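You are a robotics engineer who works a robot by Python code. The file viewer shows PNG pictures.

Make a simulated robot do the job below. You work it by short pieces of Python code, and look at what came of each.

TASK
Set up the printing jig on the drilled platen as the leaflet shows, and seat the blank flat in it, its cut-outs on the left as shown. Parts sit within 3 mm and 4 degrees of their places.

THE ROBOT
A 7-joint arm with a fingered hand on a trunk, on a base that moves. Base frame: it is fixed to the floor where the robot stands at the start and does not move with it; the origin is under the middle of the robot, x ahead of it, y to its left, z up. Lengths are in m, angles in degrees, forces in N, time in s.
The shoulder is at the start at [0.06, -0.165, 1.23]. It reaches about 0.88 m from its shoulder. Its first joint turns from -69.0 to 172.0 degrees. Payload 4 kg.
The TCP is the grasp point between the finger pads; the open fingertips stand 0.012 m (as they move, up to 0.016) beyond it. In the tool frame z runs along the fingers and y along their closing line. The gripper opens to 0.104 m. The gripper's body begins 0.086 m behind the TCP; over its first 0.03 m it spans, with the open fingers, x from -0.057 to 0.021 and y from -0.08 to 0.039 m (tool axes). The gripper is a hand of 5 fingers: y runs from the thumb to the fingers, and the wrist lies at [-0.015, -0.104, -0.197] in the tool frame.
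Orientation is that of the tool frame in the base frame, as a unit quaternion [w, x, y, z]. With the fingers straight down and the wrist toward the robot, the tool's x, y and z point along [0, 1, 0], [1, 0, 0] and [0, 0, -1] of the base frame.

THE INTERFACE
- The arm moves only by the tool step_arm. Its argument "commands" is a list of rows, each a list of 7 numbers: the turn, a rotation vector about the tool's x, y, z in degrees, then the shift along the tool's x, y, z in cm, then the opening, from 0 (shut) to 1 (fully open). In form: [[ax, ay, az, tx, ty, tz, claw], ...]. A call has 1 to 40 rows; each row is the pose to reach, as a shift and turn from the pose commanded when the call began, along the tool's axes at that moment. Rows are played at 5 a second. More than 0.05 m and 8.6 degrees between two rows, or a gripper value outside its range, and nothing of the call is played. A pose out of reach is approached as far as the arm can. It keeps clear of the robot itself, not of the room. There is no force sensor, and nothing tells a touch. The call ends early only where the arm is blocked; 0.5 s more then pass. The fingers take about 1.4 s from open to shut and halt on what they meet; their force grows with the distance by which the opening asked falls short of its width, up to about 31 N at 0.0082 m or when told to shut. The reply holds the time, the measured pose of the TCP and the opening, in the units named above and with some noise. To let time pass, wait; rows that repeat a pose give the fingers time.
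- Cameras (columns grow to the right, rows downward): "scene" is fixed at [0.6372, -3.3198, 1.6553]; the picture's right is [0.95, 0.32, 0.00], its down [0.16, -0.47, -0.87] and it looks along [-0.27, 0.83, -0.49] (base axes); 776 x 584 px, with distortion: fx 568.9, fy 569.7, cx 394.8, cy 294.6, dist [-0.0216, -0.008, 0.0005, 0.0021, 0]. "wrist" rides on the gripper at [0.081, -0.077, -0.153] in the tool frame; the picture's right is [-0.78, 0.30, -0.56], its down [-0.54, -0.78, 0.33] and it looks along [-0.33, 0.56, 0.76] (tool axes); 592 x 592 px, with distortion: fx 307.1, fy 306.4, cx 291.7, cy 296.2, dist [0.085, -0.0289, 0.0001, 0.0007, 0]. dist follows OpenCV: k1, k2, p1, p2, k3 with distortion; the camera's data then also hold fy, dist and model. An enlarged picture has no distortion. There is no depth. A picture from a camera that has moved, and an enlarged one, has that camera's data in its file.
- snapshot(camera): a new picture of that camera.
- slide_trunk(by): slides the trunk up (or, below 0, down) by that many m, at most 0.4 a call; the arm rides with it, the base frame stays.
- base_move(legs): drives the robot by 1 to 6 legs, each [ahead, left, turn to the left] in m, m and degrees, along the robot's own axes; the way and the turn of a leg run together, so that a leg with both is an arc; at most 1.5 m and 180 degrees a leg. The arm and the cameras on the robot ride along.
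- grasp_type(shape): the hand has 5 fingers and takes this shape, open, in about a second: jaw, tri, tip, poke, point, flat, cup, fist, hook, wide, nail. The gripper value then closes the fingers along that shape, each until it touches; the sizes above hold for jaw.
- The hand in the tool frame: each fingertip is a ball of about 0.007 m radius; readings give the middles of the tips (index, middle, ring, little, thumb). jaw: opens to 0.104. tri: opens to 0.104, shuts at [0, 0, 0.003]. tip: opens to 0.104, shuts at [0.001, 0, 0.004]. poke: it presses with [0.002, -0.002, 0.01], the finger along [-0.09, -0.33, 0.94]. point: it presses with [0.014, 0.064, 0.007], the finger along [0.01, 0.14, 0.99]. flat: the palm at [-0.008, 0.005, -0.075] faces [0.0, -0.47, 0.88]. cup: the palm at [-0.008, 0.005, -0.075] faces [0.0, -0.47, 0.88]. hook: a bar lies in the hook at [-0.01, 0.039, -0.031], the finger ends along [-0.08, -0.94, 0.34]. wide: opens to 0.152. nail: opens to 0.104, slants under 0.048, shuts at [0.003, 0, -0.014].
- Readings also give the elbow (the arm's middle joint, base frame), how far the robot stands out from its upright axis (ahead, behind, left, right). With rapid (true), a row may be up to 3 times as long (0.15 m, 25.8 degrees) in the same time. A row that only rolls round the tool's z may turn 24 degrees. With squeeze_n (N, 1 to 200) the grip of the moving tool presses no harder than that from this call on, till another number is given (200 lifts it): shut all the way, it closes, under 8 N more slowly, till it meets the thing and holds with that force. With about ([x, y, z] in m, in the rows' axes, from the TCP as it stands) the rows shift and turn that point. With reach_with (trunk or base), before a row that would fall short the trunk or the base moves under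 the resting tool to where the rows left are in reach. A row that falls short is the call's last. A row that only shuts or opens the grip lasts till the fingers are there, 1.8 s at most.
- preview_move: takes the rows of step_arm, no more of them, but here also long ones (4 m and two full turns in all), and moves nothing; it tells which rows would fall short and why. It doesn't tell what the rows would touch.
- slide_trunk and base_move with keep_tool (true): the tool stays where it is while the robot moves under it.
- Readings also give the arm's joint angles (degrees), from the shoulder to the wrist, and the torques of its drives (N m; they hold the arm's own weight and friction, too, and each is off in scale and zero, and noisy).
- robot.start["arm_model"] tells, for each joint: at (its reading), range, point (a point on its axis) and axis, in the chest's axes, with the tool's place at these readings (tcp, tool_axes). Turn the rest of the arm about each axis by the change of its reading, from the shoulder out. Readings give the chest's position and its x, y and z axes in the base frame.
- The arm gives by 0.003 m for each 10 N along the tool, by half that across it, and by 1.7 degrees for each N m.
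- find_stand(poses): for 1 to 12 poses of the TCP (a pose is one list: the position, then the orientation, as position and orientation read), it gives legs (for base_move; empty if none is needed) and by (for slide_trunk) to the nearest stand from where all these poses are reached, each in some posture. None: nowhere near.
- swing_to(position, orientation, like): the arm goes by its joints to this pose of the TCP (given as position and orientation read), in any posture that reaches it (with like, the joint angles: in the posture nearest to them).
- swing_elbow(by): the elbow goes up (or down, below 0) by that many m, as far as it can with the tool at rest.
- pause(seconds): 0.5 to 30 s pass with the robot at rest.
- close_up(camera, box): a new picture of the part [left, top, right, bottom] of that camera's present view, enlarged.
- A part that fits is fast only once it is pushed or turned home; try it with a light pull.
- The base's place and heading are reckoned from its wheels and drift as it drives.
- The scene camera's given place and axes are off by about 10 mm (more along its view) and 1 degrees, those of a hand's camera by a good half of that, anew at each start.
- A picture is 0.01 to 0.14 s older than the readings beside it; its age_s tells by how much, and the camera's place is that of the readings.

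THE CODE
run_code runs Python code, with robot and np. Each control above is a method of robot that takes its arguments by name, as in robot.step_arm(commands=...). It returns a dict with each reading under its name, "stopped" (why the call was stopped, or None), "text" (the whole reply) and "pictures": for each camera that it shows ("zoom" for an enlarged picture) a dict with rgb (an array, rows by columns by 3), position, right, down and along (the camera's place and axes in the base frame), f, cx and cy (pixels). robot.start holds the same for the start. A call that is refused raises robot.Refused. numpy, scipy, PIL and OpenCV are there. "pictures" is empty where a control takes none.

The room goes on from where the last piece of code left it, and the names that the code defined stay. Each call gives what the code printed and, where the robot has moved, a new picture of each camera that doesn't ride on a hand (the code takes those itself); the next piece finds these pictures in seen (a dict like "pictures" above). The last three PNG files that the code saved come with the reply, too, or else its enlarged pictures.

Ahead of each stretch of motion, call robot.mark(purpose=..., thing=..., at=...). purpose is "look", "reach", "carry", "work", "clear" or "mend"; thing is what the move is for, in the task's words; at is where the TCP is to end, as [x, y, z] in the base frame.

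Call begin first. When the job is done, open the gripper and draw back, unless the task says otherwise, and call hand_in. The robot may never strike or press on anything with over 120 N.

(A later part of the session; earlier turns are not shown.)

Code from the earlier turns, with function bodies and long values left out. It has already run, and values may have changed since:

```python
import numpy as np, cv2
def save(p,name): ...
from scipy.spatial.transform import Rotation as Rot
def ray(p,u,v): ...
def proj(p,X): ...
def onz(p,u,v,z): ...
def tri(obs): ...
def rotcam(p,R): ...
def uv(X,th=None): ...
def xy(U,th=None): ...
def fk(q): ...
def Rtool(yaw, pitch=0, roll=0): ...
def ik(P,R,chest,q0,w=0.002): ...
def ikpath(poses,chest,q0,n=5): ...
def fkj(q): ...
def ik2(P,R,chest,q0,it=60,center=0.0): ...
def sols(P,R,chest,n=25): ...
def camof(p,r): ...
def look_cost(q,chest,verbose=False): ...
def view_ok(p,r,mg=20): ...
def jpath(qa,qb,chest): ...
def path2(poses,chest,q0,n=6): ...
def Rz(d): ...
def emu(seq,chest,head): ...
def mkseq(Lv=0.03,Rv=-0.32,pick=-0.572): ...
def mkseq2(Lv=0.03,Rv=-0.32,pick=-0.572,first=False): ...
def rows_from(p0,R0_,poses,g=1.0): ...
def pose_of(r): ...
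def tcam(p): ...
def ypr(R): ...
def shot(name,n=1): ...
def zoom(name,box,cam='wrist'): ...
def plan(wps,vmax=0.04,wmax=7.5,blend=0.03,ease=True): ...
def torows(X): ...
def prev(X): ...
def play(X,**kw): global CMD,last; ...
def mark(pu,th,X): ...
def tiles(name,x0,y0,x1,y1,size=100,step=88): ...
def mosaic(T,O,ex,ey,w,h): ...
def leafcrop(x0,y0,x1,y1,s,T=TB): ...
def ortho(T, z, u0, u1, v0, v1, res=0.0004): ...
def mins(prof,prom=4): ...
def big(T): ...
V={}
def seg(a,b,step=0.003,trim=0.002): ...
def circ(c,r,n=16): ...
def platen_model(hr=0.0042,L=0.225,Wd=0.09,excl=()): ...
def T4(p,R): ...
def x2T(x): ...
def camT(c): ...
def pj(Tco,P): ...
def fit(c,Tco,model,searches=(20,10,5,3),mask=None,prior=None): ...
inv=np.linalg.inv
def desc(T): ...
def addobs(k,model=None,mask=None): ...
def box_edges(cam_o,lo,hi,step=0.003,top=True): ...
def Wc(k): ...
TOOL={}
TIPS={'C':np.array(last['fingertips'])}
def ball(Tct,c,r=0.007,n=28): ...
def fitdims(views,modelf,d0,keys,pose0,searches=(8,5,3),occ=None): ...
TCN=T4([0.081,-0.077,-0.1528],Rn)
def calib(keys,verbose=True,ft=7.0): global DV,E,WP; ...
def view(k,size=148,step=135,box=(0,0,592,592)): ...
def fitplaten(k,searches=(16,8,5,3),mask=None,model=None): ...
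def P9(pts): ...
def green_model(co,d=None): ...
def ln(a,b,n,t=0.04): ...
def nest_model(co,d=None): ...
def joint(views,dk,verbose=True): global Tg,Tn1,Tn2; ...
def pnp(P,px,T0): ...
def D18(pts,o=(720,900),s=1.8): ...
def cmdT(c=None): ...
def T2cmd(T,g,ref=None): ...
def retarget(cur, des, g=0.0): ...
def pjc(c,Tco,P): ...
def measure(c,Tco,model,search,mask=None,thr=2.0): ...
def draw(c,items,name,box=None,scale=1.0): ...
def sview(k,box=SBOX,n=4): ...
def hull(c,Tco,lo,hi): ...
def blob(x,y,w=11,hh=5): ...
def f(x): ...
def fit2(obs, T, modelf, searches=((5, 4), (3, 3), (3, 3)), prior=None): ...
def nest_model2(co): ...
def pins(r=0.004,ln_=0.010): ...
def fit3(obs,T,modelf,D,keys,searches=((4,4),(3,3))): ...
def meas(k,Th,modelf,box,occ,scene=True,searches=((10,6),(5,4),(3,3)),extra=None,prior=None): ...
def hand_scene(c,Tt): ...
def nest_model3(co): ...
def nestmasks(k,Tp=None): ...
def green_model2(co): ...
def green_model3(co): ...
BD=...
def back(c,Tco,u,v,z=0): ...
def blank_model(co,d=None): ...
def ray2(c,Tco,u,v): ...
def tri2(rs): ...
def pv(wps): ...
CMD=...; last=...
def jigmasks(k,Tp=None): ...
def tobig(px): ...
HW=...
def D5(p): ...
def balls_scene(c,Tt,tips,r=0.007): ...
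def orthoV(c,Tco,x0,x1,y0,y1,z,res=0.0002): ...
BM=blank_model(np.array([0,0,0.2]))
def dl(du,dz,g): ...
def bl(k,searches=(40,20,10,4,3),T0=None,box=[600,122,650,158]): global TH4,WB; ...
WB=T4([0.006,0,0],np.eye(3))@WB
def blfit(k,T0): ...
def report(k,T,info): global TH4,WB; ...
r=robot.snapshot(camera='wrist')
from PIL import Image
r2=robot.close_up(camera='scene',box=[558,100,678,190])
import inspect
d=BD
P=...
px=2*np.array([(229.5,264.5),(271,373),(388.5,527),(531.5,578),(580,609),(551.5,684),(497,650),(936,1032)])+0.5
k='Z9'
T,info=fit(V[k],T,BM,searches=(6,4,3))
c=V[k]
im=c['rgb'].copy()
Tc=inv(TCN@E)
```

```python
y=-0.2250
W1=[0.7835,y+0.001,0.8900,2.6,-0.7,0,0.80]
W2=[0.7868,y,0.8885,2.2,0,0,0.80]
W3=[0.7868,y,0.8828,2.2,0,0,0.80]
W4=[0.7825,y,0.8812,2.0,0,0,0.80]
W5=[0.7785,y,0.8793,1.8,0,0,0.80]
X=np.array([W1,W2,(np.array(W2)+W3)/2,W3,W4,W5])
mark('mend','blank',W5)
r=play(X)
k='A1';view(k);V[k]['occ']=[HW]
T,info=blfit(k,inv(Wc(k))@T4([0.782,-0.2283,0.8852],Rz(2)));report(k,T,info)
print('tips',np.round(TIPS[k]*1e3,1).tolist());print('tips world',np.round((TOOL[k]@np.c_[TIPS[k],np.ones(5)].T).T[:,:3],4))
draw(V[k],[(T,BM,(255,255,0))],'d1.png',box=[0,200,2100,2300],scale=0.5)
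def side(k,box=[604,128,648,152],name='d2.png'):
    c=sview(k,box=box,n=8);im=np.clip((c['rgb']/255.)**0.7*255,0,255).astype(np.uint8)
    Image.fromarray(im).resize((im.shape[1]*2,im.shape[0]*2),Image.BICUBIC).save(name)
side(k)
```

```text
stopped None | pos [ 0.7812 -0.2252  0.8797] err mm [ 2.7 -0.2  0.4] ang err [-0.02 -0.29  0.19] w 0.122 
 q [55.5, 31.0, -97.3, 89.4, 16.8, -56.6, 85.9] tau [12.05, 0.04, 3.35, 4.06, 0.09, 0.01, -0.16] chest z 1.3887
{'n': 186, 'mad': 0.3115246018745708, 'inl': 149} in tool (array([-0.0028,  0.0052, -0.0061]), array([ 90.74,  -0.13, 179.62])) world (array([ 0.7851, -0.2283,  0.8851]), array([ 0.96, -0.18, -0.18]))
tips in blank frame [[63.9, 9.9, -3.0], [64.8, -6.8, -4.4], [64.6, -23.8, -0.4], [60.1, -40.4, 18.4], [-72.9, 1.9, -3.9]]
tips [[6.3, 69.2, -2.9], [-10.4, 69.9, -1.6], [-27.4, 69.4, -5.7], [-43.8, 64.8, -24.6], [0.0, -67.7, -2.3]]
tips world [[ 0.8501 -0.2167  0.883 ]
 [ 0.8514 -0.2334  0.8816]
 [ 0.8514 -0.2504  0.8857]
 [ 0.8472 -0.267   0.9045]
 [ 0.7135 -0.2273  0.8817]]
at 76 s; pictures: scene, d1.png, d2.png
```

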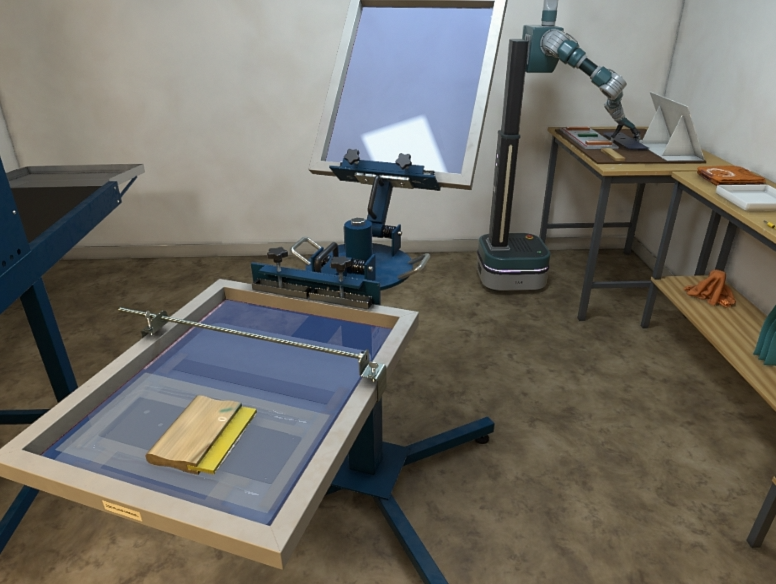

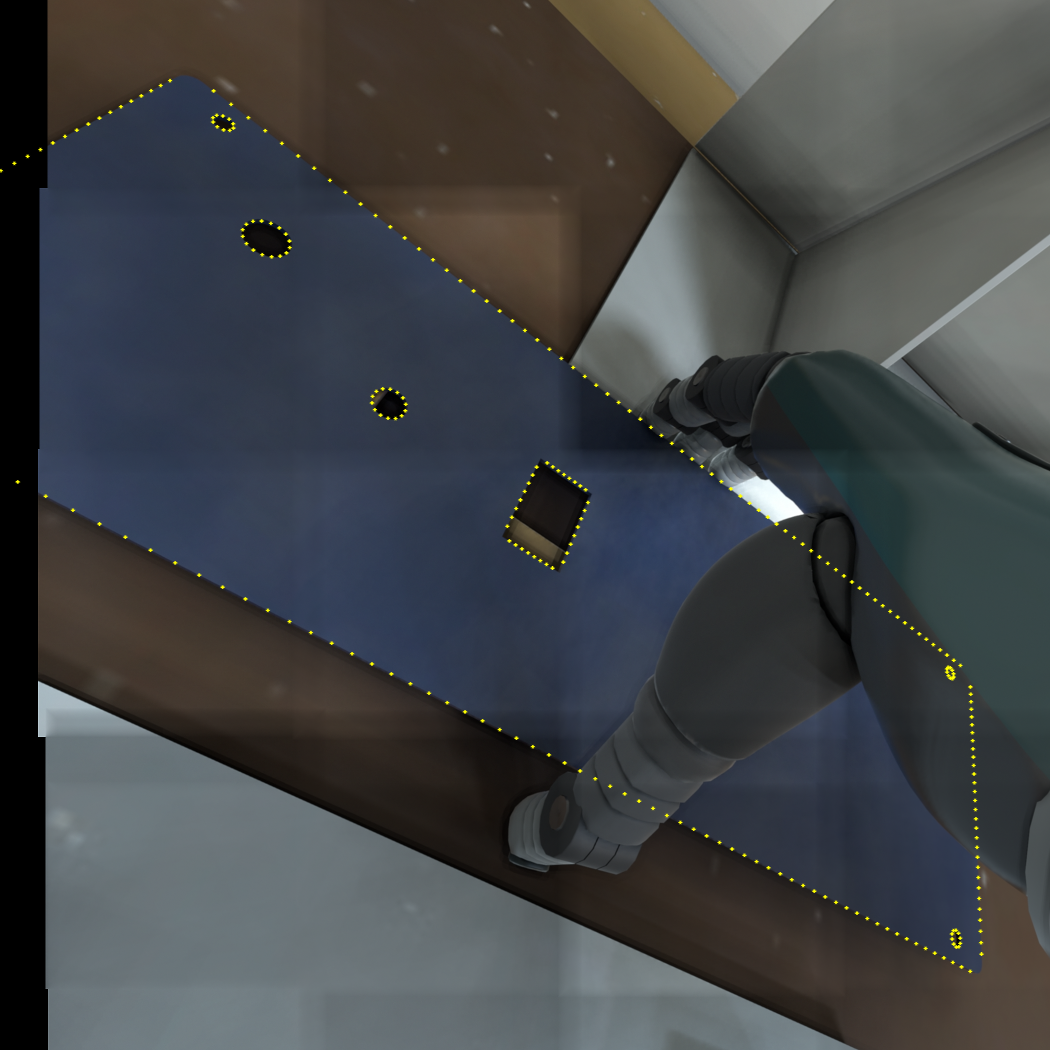

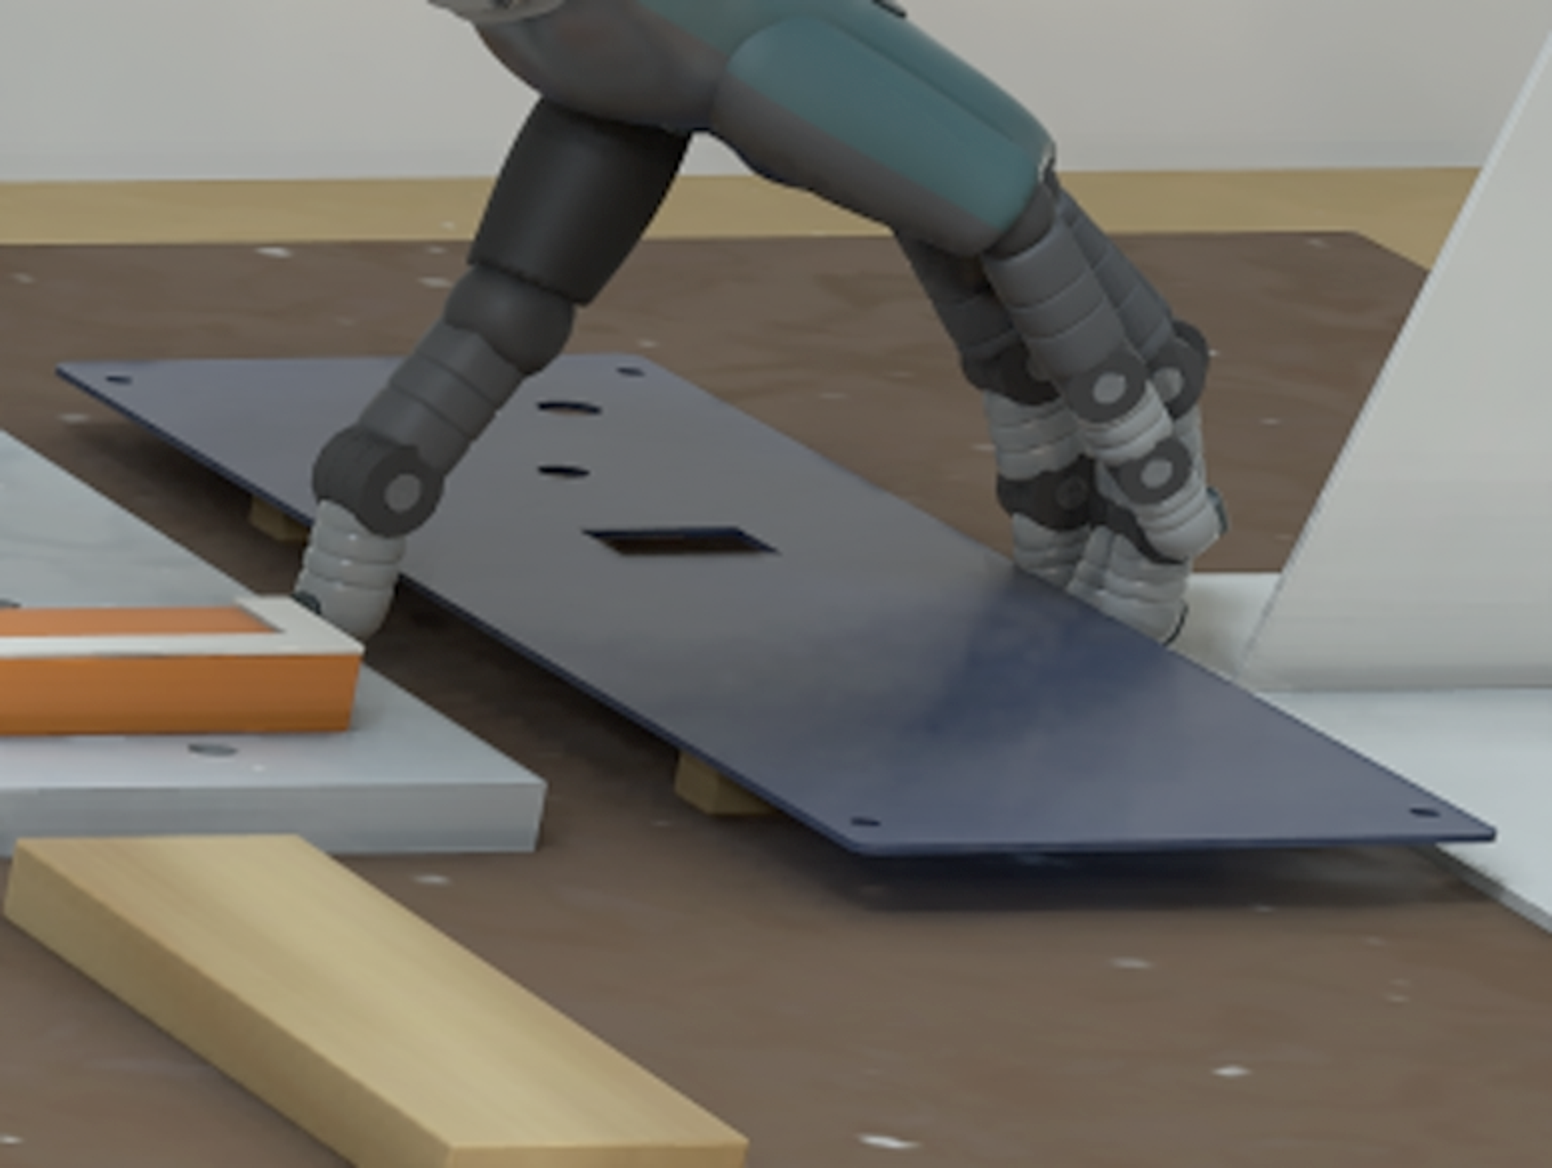

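```python
am=robot.start['arm_model'];print(am)
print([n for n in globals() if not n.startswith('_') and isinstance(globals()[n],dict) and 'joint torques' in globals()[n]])
print(robot.snapshot(camera='wrist').keys())
```

```text
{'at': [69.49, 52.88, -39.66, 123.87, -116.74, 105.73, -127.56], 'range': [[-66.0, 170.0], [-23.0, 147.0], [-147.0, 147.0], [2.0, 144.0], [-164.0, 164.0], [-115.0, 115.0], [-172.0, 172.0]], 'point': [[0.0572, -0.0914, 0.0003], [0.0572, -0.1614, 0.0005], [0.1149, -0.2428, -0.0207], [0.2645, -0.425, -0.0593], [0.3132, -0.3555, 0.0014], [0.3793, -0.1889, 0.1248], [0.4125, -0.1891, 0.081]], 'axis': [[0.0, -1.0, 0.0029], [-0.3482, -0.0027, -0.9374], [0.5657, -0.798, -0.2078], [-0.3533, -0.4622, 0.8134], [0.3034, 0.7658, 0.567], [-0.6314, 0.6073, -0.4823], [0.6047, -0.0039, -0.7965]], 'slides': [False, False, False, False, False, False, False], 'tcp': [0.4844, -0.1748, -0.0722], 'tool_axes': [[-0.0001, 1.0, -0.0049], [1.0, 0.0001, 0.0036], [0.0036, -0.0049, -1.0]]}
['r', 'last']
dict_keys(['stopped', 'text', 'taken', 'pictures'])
at 76 s; pictures: none, as the robot has not moved
```

```python
def jac(q):
    pts=[np.array(p) for p in am['point']];ax=[np.array(a) for a in am['axis']];tcp=np.array(am['tcp'])
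    for i in range(7):
        R=Rot.from_rotvec(ax[i]/np.linalg.norm(ax[i])*np.radians(q[i]-am['at'][i])).as_matrix()
        for j in range(i+1,7): pts[j]=pts[i]+R@(pts[j]-pts[i]);ax[j]=R@ax[j]
        tcp=pts[i]+R@(tcp-pts[i])
    return np.array([np.r_[np.cross(a,tcp-p),a] for a,p in zip(ax,pts)]).T,tcp
J,t=jac(last['joint angles']);print(np.round(J,3),t)
t0=np.array([14.84,1.54,4.25,2.0,-0.54,-0.01,-0.18]);t1=np.array(last['joint torques'])
F,res,_,_=np.linalg.lstsq(J[:3].T,t1-t0,rcond=None);print('force by the hand (chest axes = table axes)',F,J[:3].T@F-(t1-t0))
```

```text
[[ 0.505  0.099  0.319 -0.254 -0.158 -0.002  0.011]
 [ 0.001 -0.684  0.125  0.388  0.028  0.22   0.036]
 [ 0.482 -0.066  0.333  0.144 -0.083  0.019  0.009]
 [ 0.    -0.564  0.708  0.614  0.357  0.791  0.611]
 [-1.    -0.002 -0.516  0.111  0.844 -0.045  0.018]
 [ 0.003 -0.825 -0.482  0.782 -0.401  0.61  -0.791]] [ 0.5395 -0.0424 -0.5052]
force by the hand (chest axes = table axes) [-5.6103  1.2876  0.8134] [ 0.3486  0.0086 -0.455  -0.0174  0.225   0.2905 -0.0271]
at 76 s; pictures: none, as the robot has not moved
```

```python
X=np.array([[0.7760,y,0.8793,1.4,0,0,0.80],
            [0.7755,y,0.8793,1.2,0,0,0.80],
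            [0.7785,y,0.8791,1.1,0,0,0.77],
            [0.7815,y,0.8790,1.0,0,0,0.745]])
mark('reach','blank',X[-1])
r=play(X,squeeze_n=200)
def look(k,guess=None,box=[604,128,648,152]):
    view(k);V[k]['occ']=[HW]
    T,info=blfit(k,inv(Wc(k))@(WB if guess is None else guess));report(k,T,info)
    print('tips',np.round(TIPS[k]*1e3,1).tolist());print('tips world',np.round((TOOL[k]@np.c_[TIPS[k],np.ones(5)].T).T[:,:3],4).tolist())
    draw(V[k],[(T,BM,(255,255,0))],'d1.png',box=[0,200,2100,2300],scale=0.5);side(k,box)
    LOG[k]=last
LOG={}
look('A2',T4([0.783,-0.2283,0.8852],Rz(0.8)))
```

```text
stopped None | pos [ 0.7816 -0.2253  0.8795] err mm [ 0.1 -0.3  0.5] ang err [ 0.37 -0.13  0.22] w 0.1169 
 q [55.4, 30.9, -97.0, 89.0, 17.3, -56.6, 85.7] tau [15.26, 1.29, 5.14, 2.69, -0.69, -0.04, 0.04] chest z 1.389
{'n': 182, 'mad': 0.2736811640315684, 'inl': 145} in tool (array([-0.0028,  0.0009, -0.0064]), array([ 90.3 ,   0.24, 179.49])) world (array([ 0.7826, -0.2287,  0.8847]), array([ 0.98, -0.29, -0.18]))
tips in blank frame [[62.9, 8.8, -5.7], [61.1, -7.3, -6.3], [62.4, -25.6, -4.4], [56.4, -39.9, 13.1], [-61.9, 2.8, -5.8]]
tips [[5.6, 63.9, -0.9], [-10.5, 62.0, -0.4], [-28.8, 63.2, -2.5], [-42.9, 57.0, -20.1], [0.3, -61.0, -0.3]]
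tips world [[0.8453, -0.2182, 0.8806], [0.8438, -0.2343, 0.88], [0.8454, -0.2526, 0.882], [0.8395, -0.2669, 0.8996], [0.7206, -0.2265, 0.8797]]
at 77 s; pictures: scene, d1.png, d2.png
```

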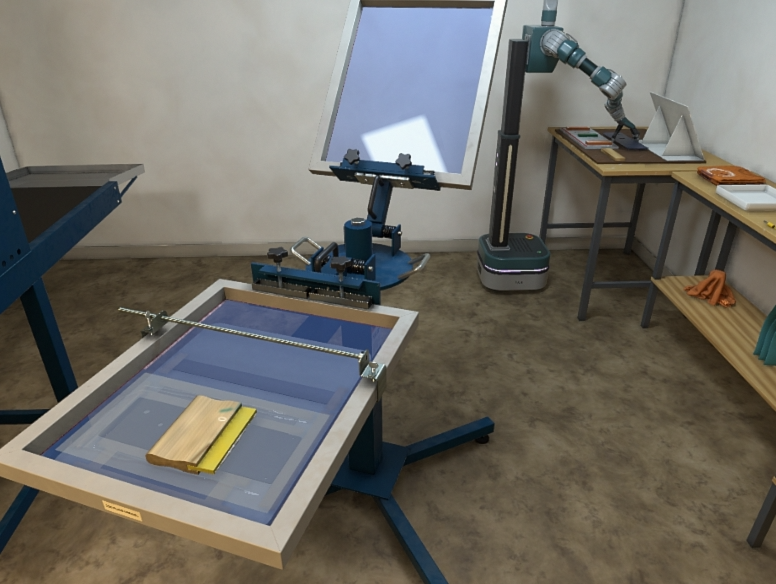

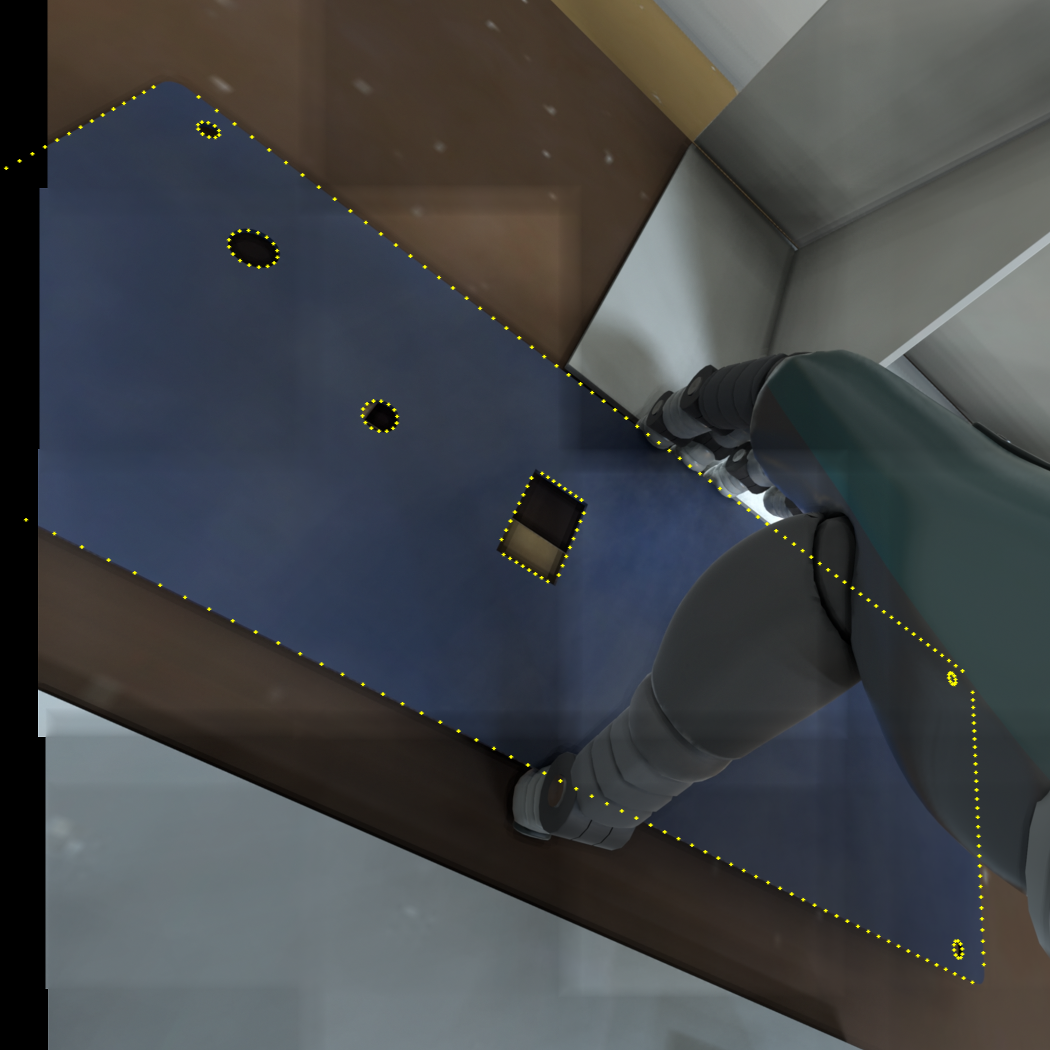

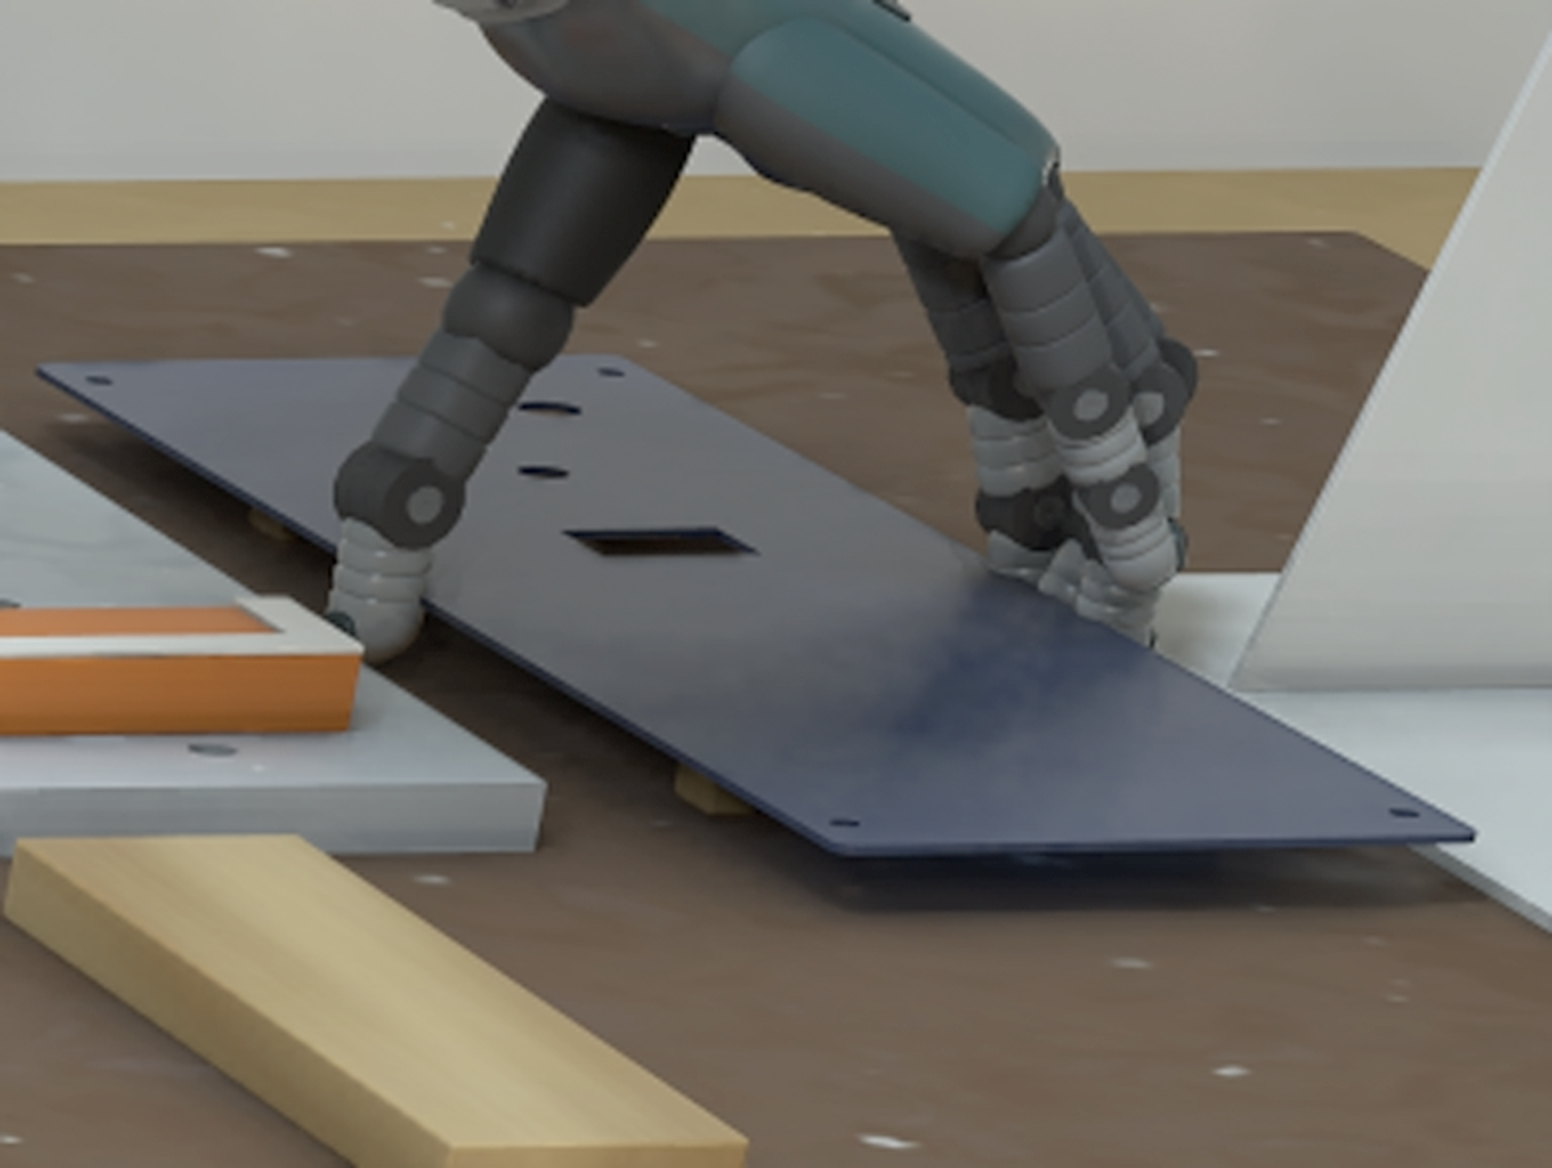

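```python
W=[0.7815,y,0.8784,1.0,0,0,0.62]
X=np.array([[0.7815,y,0.8784,1.0,0,0,0.70]]+[W]*5)
r=play(X,squeeze_n=200)
look('A3')
```

```text
stopped None | pos [ 0.7801 -0.2252  0.8821] err mm [-1.4 -0.2  3.7] ang err [0.21 0.82 0.42] w 0.1034 
 q [55.8, 30.7, -97.0, 88.6, 19.0, -56.4, 84.8] tau [14.87, 1.1, 4.3, 1.89, -0.91, -0.01, -0.14] chest z 1.3887
{'n': 183, 'mad': 0.2920550924904527, 'inl': 155} in tool (array([-0.0027,  0.0028, -0.0055]), array([ 90.68,   1.06, 179.34])) world (array([ 0.7848, -0.2292,  0.8859]), array([ 0.6 , -0.1 , -0.16]))
tips in blank frame [[62.1, 9.3, -5.6], [61.1, -7.8, -6.7], [61.6, -23.4, -4.6], [54.9, -39.7, 13.1], [-61.5, 2.6, -6.1]]
tips [[5.8, 65.1, -0.9], [-11.3, 64.0, 0.0], [-26.9, 64.2, -2.3], [-42.9, 57.0, -20.1], [0.5, -58.5, 1.8]]
tips world [[0.845, -0.2181, 0.8821], [0.8443, -0.2352, 0.8811], [0.8448, -0.2508, 0.8833], [0.8382, -0.2671, 0.9011], [0.7216, -0.226, 0.8811]]
at 79 s; pictures: scene, d1.png, d2.png
```

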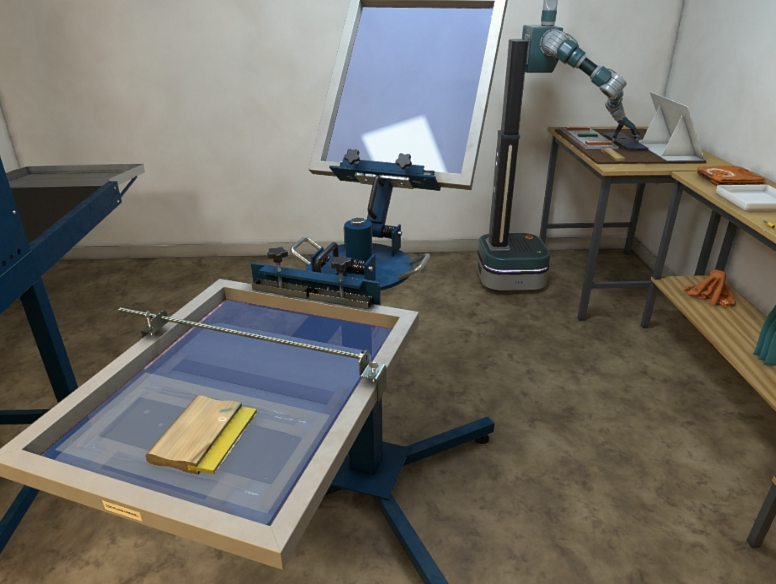

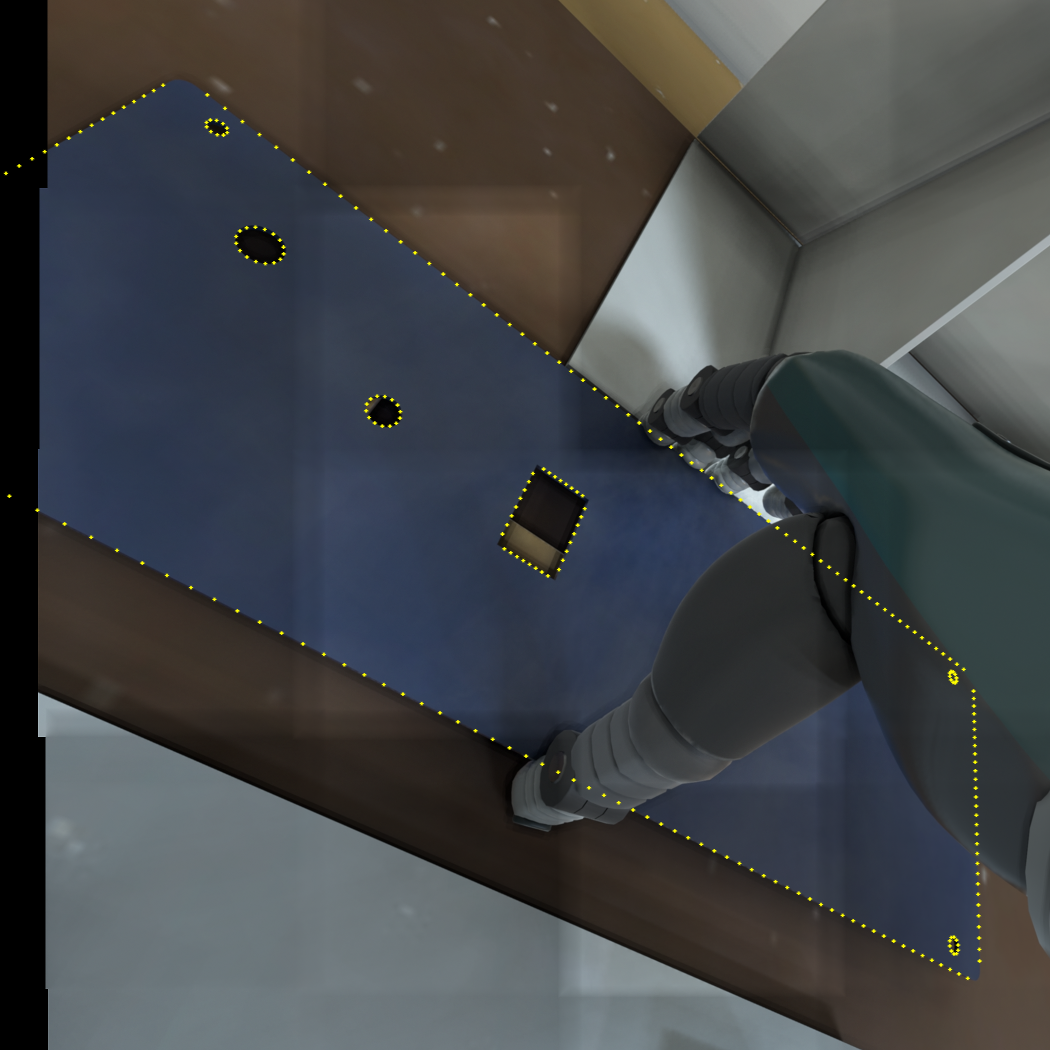

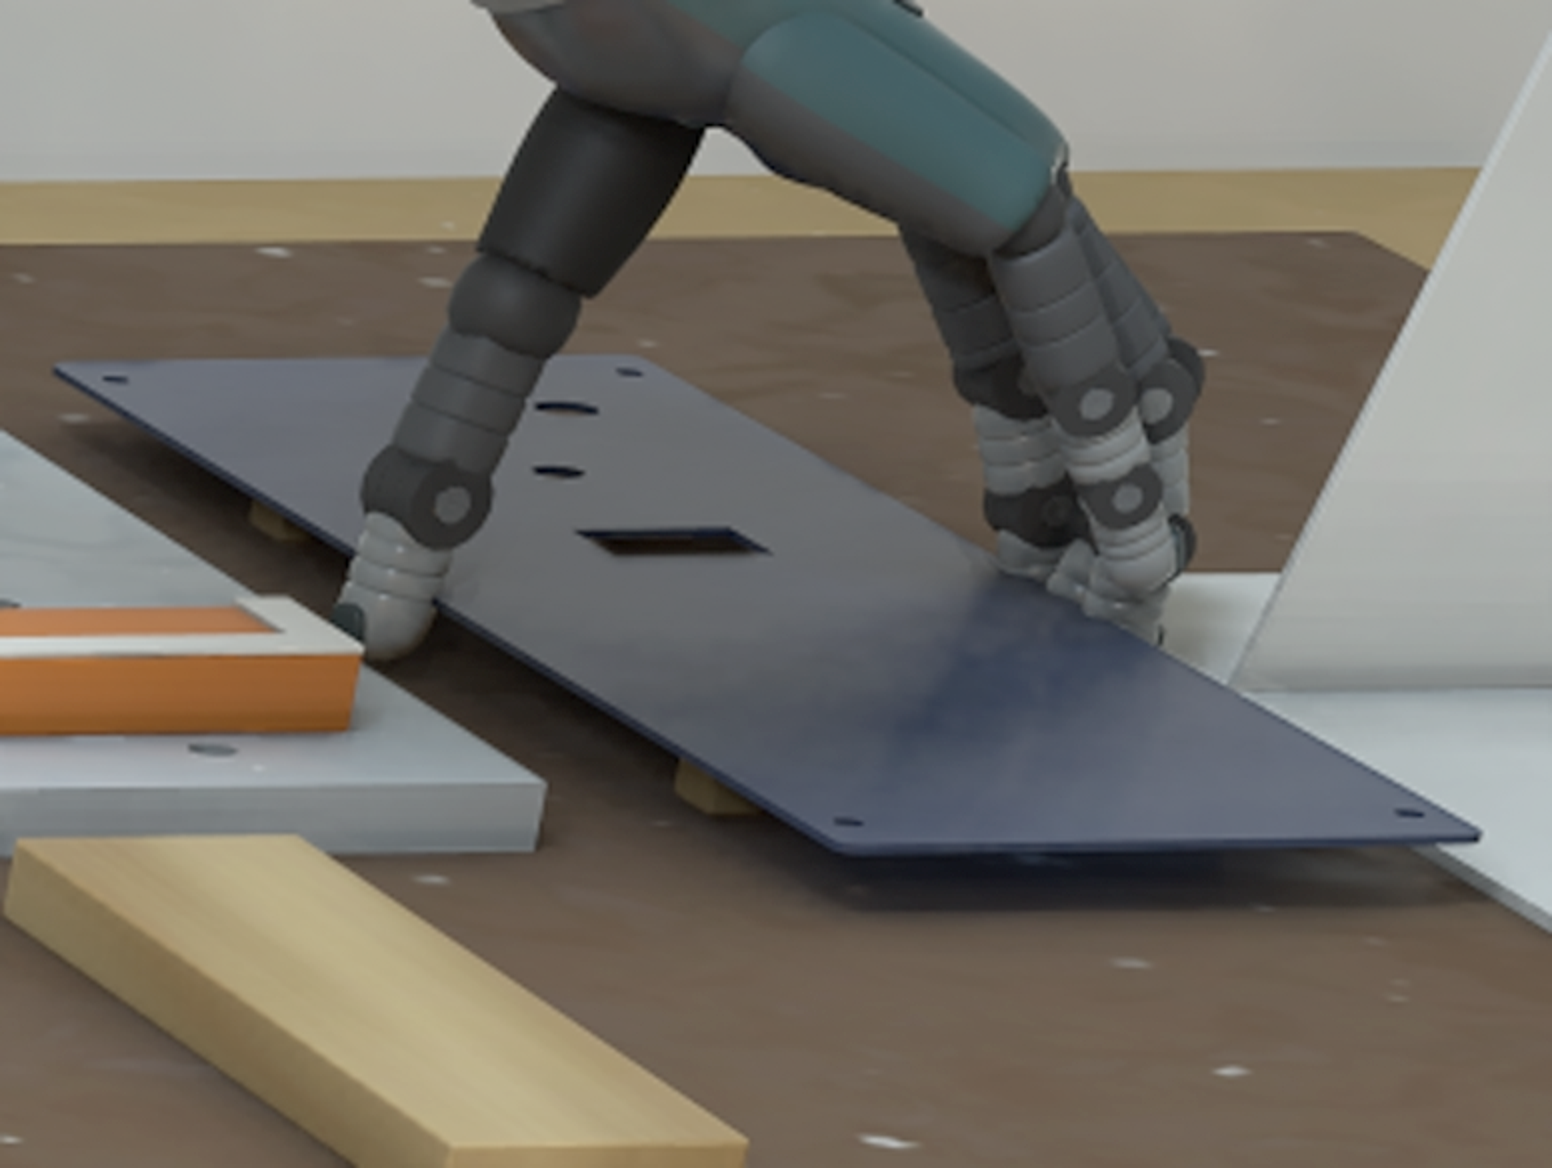

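```python
X=np.array([[0.7812,y,z,1.0,0,0,0.62] for z in (0.8805,0.8830,0.8855)])
mark('carry','blank',[0.6084,-0.131,0.90])
r=play(X)
look('A4',T4([0,0,0.002],np.eye(3))@WB)
```

```text
stopped None | pos [ 0.7809 -0.2249  0.8839] err mm [-0.3  0.1 -1.6] ang err [0.37 0.41 0.42] w 0.1034 
 q [55.8, 31.2, -96.8, 89.7, 18.4, -57.1, 85.1] tau [16.44, 1.23, 5.74, 3.93, -1.08, -0.09, -0.13] chest z 1.3877
{'n': 183, 'mad': 0.27796698168611067, 'inl': 162} in tool (array([-0.0026,  0.0025, -0.004 ]), array([ 90.66,   2.15, 179.43])) world (array([ 0.7855, -0.2286,  0.8869]), array([ 0.63, -1.64, -0.1 ]))
tips in blank frame [[62.4, 9.2, -5.4], [60.8, -8.0, -7.3], [61.7, -23.9, -4.7], [55.6, -39.8, 13.6], [-62.1, 3.4, -2.9]]
tips [[5.8, 65.1, -0.9], [-11.4, 63.4, 0.9], [-27.2, 64.0, -1.9], [-42.9, 57.0, -20.1], [1.5, -59.4, 1.2]]
tips world [[0.8458, -0.2176, 0.8844], [0.8445, -0.2348, 0.8825], [0.8455, -0.2506, 0.8851], [0.839, -0.2666, 0.9033], [0.7214, -0.2248, 0.8831]]
at 80 s; pictures: scene, d1.png, d2.png
```

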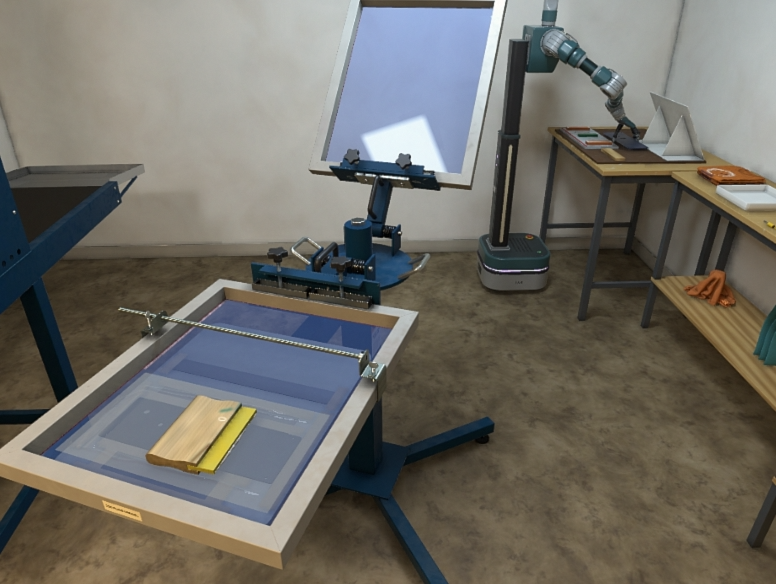

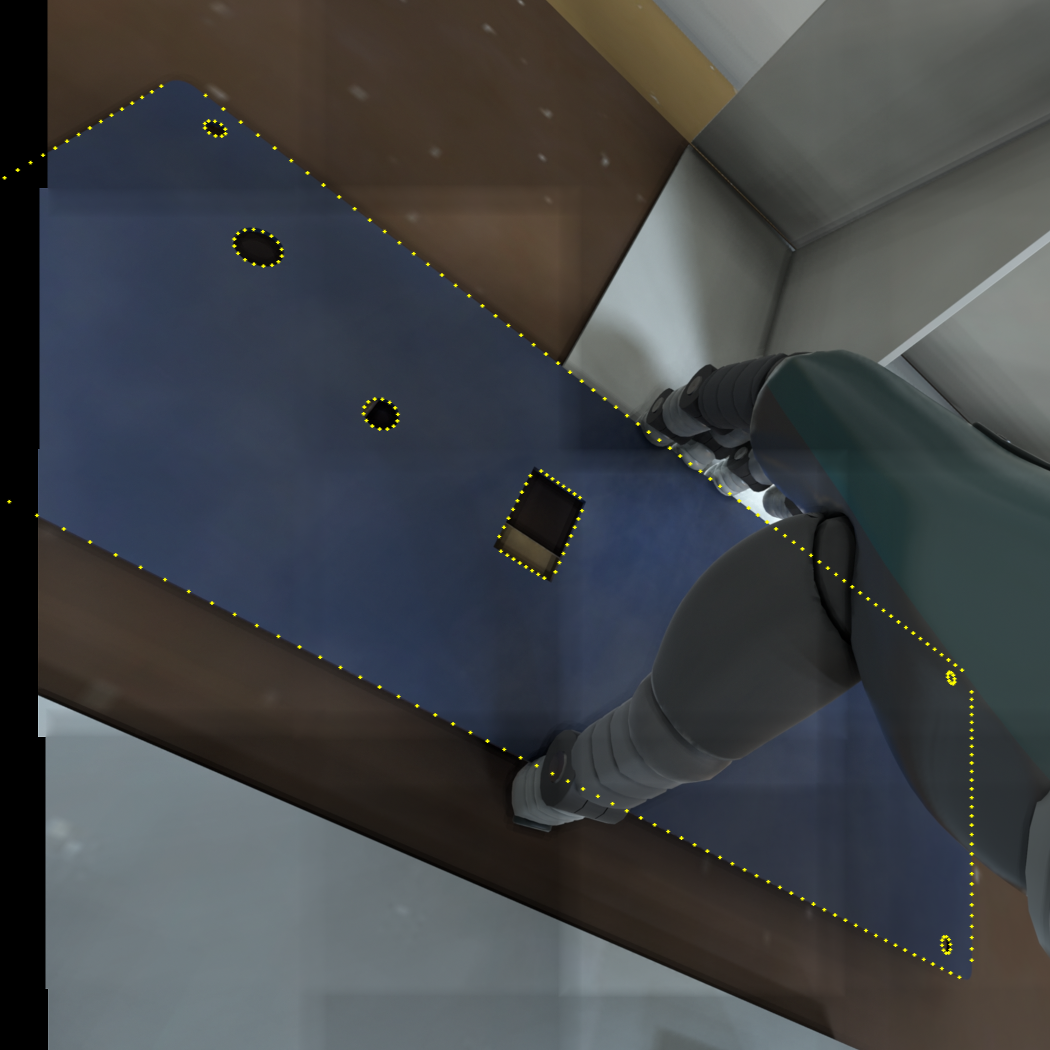

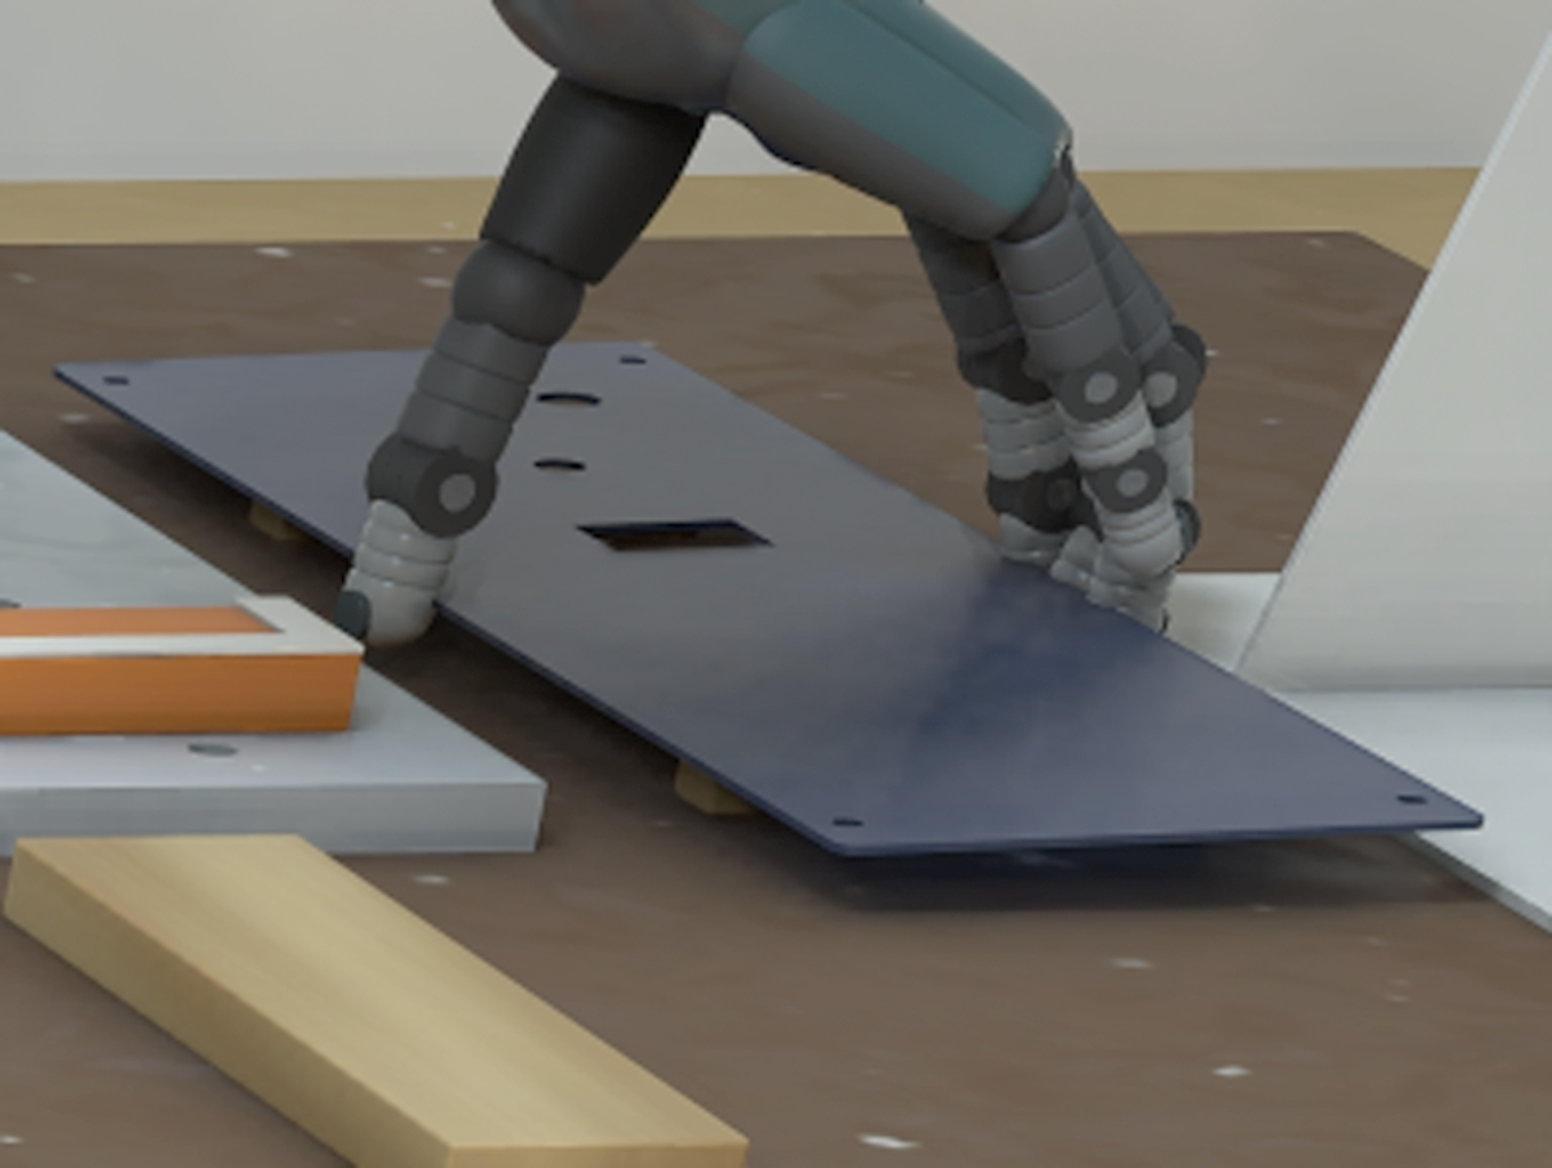

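```python
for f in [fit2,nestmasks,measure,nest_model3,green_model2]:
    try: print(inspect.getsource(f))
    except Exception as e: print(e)
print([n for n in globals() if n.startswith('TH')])
ims=[]
for ks in (['F','G','H'],['M','N','O'],['S','T','U']):
    ims.append(np.hstack([cv2.resize(V[k]['rgb'][700:1900,600:1800],(500,500),interpolation=cv2.INTER_AREA) for k in ks]))
Image.fromarray(np.vstack(ims)).save('a.png')
```

```text
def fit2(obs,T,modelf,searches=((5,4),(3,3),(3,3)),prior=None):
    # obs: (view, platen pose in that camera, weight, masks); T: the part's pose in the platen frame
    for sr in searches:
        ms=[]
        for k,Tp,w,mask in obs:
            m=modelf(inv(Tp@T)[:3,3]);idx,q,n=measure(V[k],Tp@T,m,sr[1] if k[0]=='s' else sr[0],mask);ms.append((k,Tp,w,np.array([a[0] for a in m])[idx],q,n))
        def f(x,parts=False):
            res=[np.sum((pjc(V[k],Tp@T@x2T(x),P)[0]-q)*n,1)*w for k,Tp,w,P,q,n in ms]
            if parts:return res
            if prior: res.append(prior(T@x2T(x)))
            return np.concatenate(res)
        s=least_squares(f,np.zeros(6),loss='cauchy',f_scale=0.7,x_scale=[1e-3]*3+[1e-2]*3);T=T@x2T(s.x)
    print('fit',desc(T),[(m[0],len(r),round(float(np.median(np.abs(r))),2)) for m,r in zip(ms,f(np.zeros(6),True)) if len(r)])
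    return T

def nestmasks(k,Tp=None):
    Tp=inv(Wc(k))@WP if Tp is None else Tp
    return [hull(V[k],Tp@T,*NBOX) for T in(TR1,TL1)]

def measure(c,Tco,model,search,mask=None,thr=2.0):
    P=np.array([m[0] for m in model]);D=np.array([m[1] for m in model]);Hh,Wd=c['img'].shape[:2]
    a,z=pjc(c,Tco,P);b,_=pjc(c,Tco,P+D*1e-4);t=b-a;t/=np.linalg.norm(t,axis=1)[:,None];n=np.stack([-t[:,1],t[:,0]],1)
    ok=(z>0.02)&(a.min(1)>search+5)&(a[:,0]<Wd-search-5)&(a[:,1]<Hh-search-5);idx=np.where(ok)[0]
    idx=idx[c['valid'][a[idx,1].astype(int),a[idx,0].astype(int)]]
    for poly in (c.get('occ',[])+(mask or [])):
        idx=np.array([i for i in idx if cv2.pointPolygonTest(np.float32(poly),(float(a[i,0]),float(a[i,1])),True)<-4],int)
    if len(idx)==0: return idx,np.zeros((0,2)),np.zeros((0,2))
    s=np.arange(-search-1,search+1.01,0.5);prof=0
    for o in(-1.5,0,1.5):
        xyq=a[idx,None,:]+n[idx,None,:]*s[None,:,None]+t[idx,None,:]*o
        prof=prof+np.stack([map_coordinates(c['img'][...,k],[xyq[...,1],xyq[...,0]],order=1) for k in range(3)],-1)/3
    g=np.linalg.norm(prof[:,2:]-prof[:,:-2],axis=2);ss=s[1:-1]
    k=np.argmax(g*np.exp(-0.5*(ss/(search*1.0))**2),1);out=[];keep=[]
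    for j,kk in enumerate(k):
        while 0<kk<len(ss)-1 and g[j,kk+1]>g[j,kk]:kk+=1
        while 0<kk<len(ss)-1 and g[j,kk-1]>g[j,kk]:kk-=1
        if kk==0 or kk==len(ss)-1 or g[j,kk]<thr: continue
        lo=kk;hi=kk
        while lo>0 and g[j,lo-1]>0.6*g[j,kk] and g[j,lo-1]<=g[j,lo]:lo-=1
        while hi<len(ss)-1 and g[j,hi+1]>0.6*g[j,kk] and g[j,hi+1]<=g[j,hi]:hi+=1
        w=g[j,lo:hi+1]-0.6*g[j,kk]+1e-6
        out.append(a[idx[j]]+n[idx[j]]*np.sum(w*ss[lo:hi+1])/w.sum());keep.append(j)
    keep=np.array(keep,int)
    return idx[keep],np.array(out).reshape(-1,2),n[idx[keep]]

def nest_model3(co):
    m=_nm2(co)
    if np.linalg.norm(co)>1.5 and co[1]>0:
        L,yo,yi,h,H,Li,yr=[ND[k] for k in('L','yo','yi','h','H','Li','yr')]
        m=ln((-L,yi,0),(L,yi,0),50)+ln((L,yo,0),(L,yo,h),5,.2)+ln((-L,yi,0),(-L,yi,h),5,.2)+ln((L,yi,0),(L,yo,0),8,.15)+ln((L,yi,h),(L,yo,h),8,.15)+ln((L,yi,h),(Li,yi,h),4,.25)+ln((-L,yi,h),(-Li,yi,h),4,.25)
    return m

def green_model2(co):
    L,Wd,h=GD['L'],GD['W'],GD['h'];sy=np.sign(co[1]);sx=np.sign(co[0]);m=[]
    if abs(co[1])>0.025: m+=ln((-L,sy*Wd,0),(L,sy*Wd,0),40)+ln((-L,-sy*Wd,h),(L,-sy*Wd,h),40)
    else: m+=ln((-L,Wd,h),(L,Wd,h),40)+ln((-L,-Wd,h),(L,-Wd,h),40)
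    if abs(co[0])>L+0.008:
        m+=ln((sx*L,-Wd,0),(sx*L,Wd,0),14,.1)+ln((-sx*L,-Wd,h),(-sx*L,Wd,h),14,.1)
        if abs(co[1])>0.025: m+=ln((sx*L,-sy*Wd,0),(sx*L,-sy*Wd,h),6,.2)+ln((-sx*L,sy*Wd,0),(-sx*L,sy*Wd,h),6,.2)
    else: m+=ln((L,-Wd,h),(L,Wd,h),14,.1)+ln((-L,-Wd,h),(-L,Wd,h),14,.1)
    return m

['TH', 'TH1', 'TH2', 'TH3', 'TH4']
at 80 s; pictures: a.png
```

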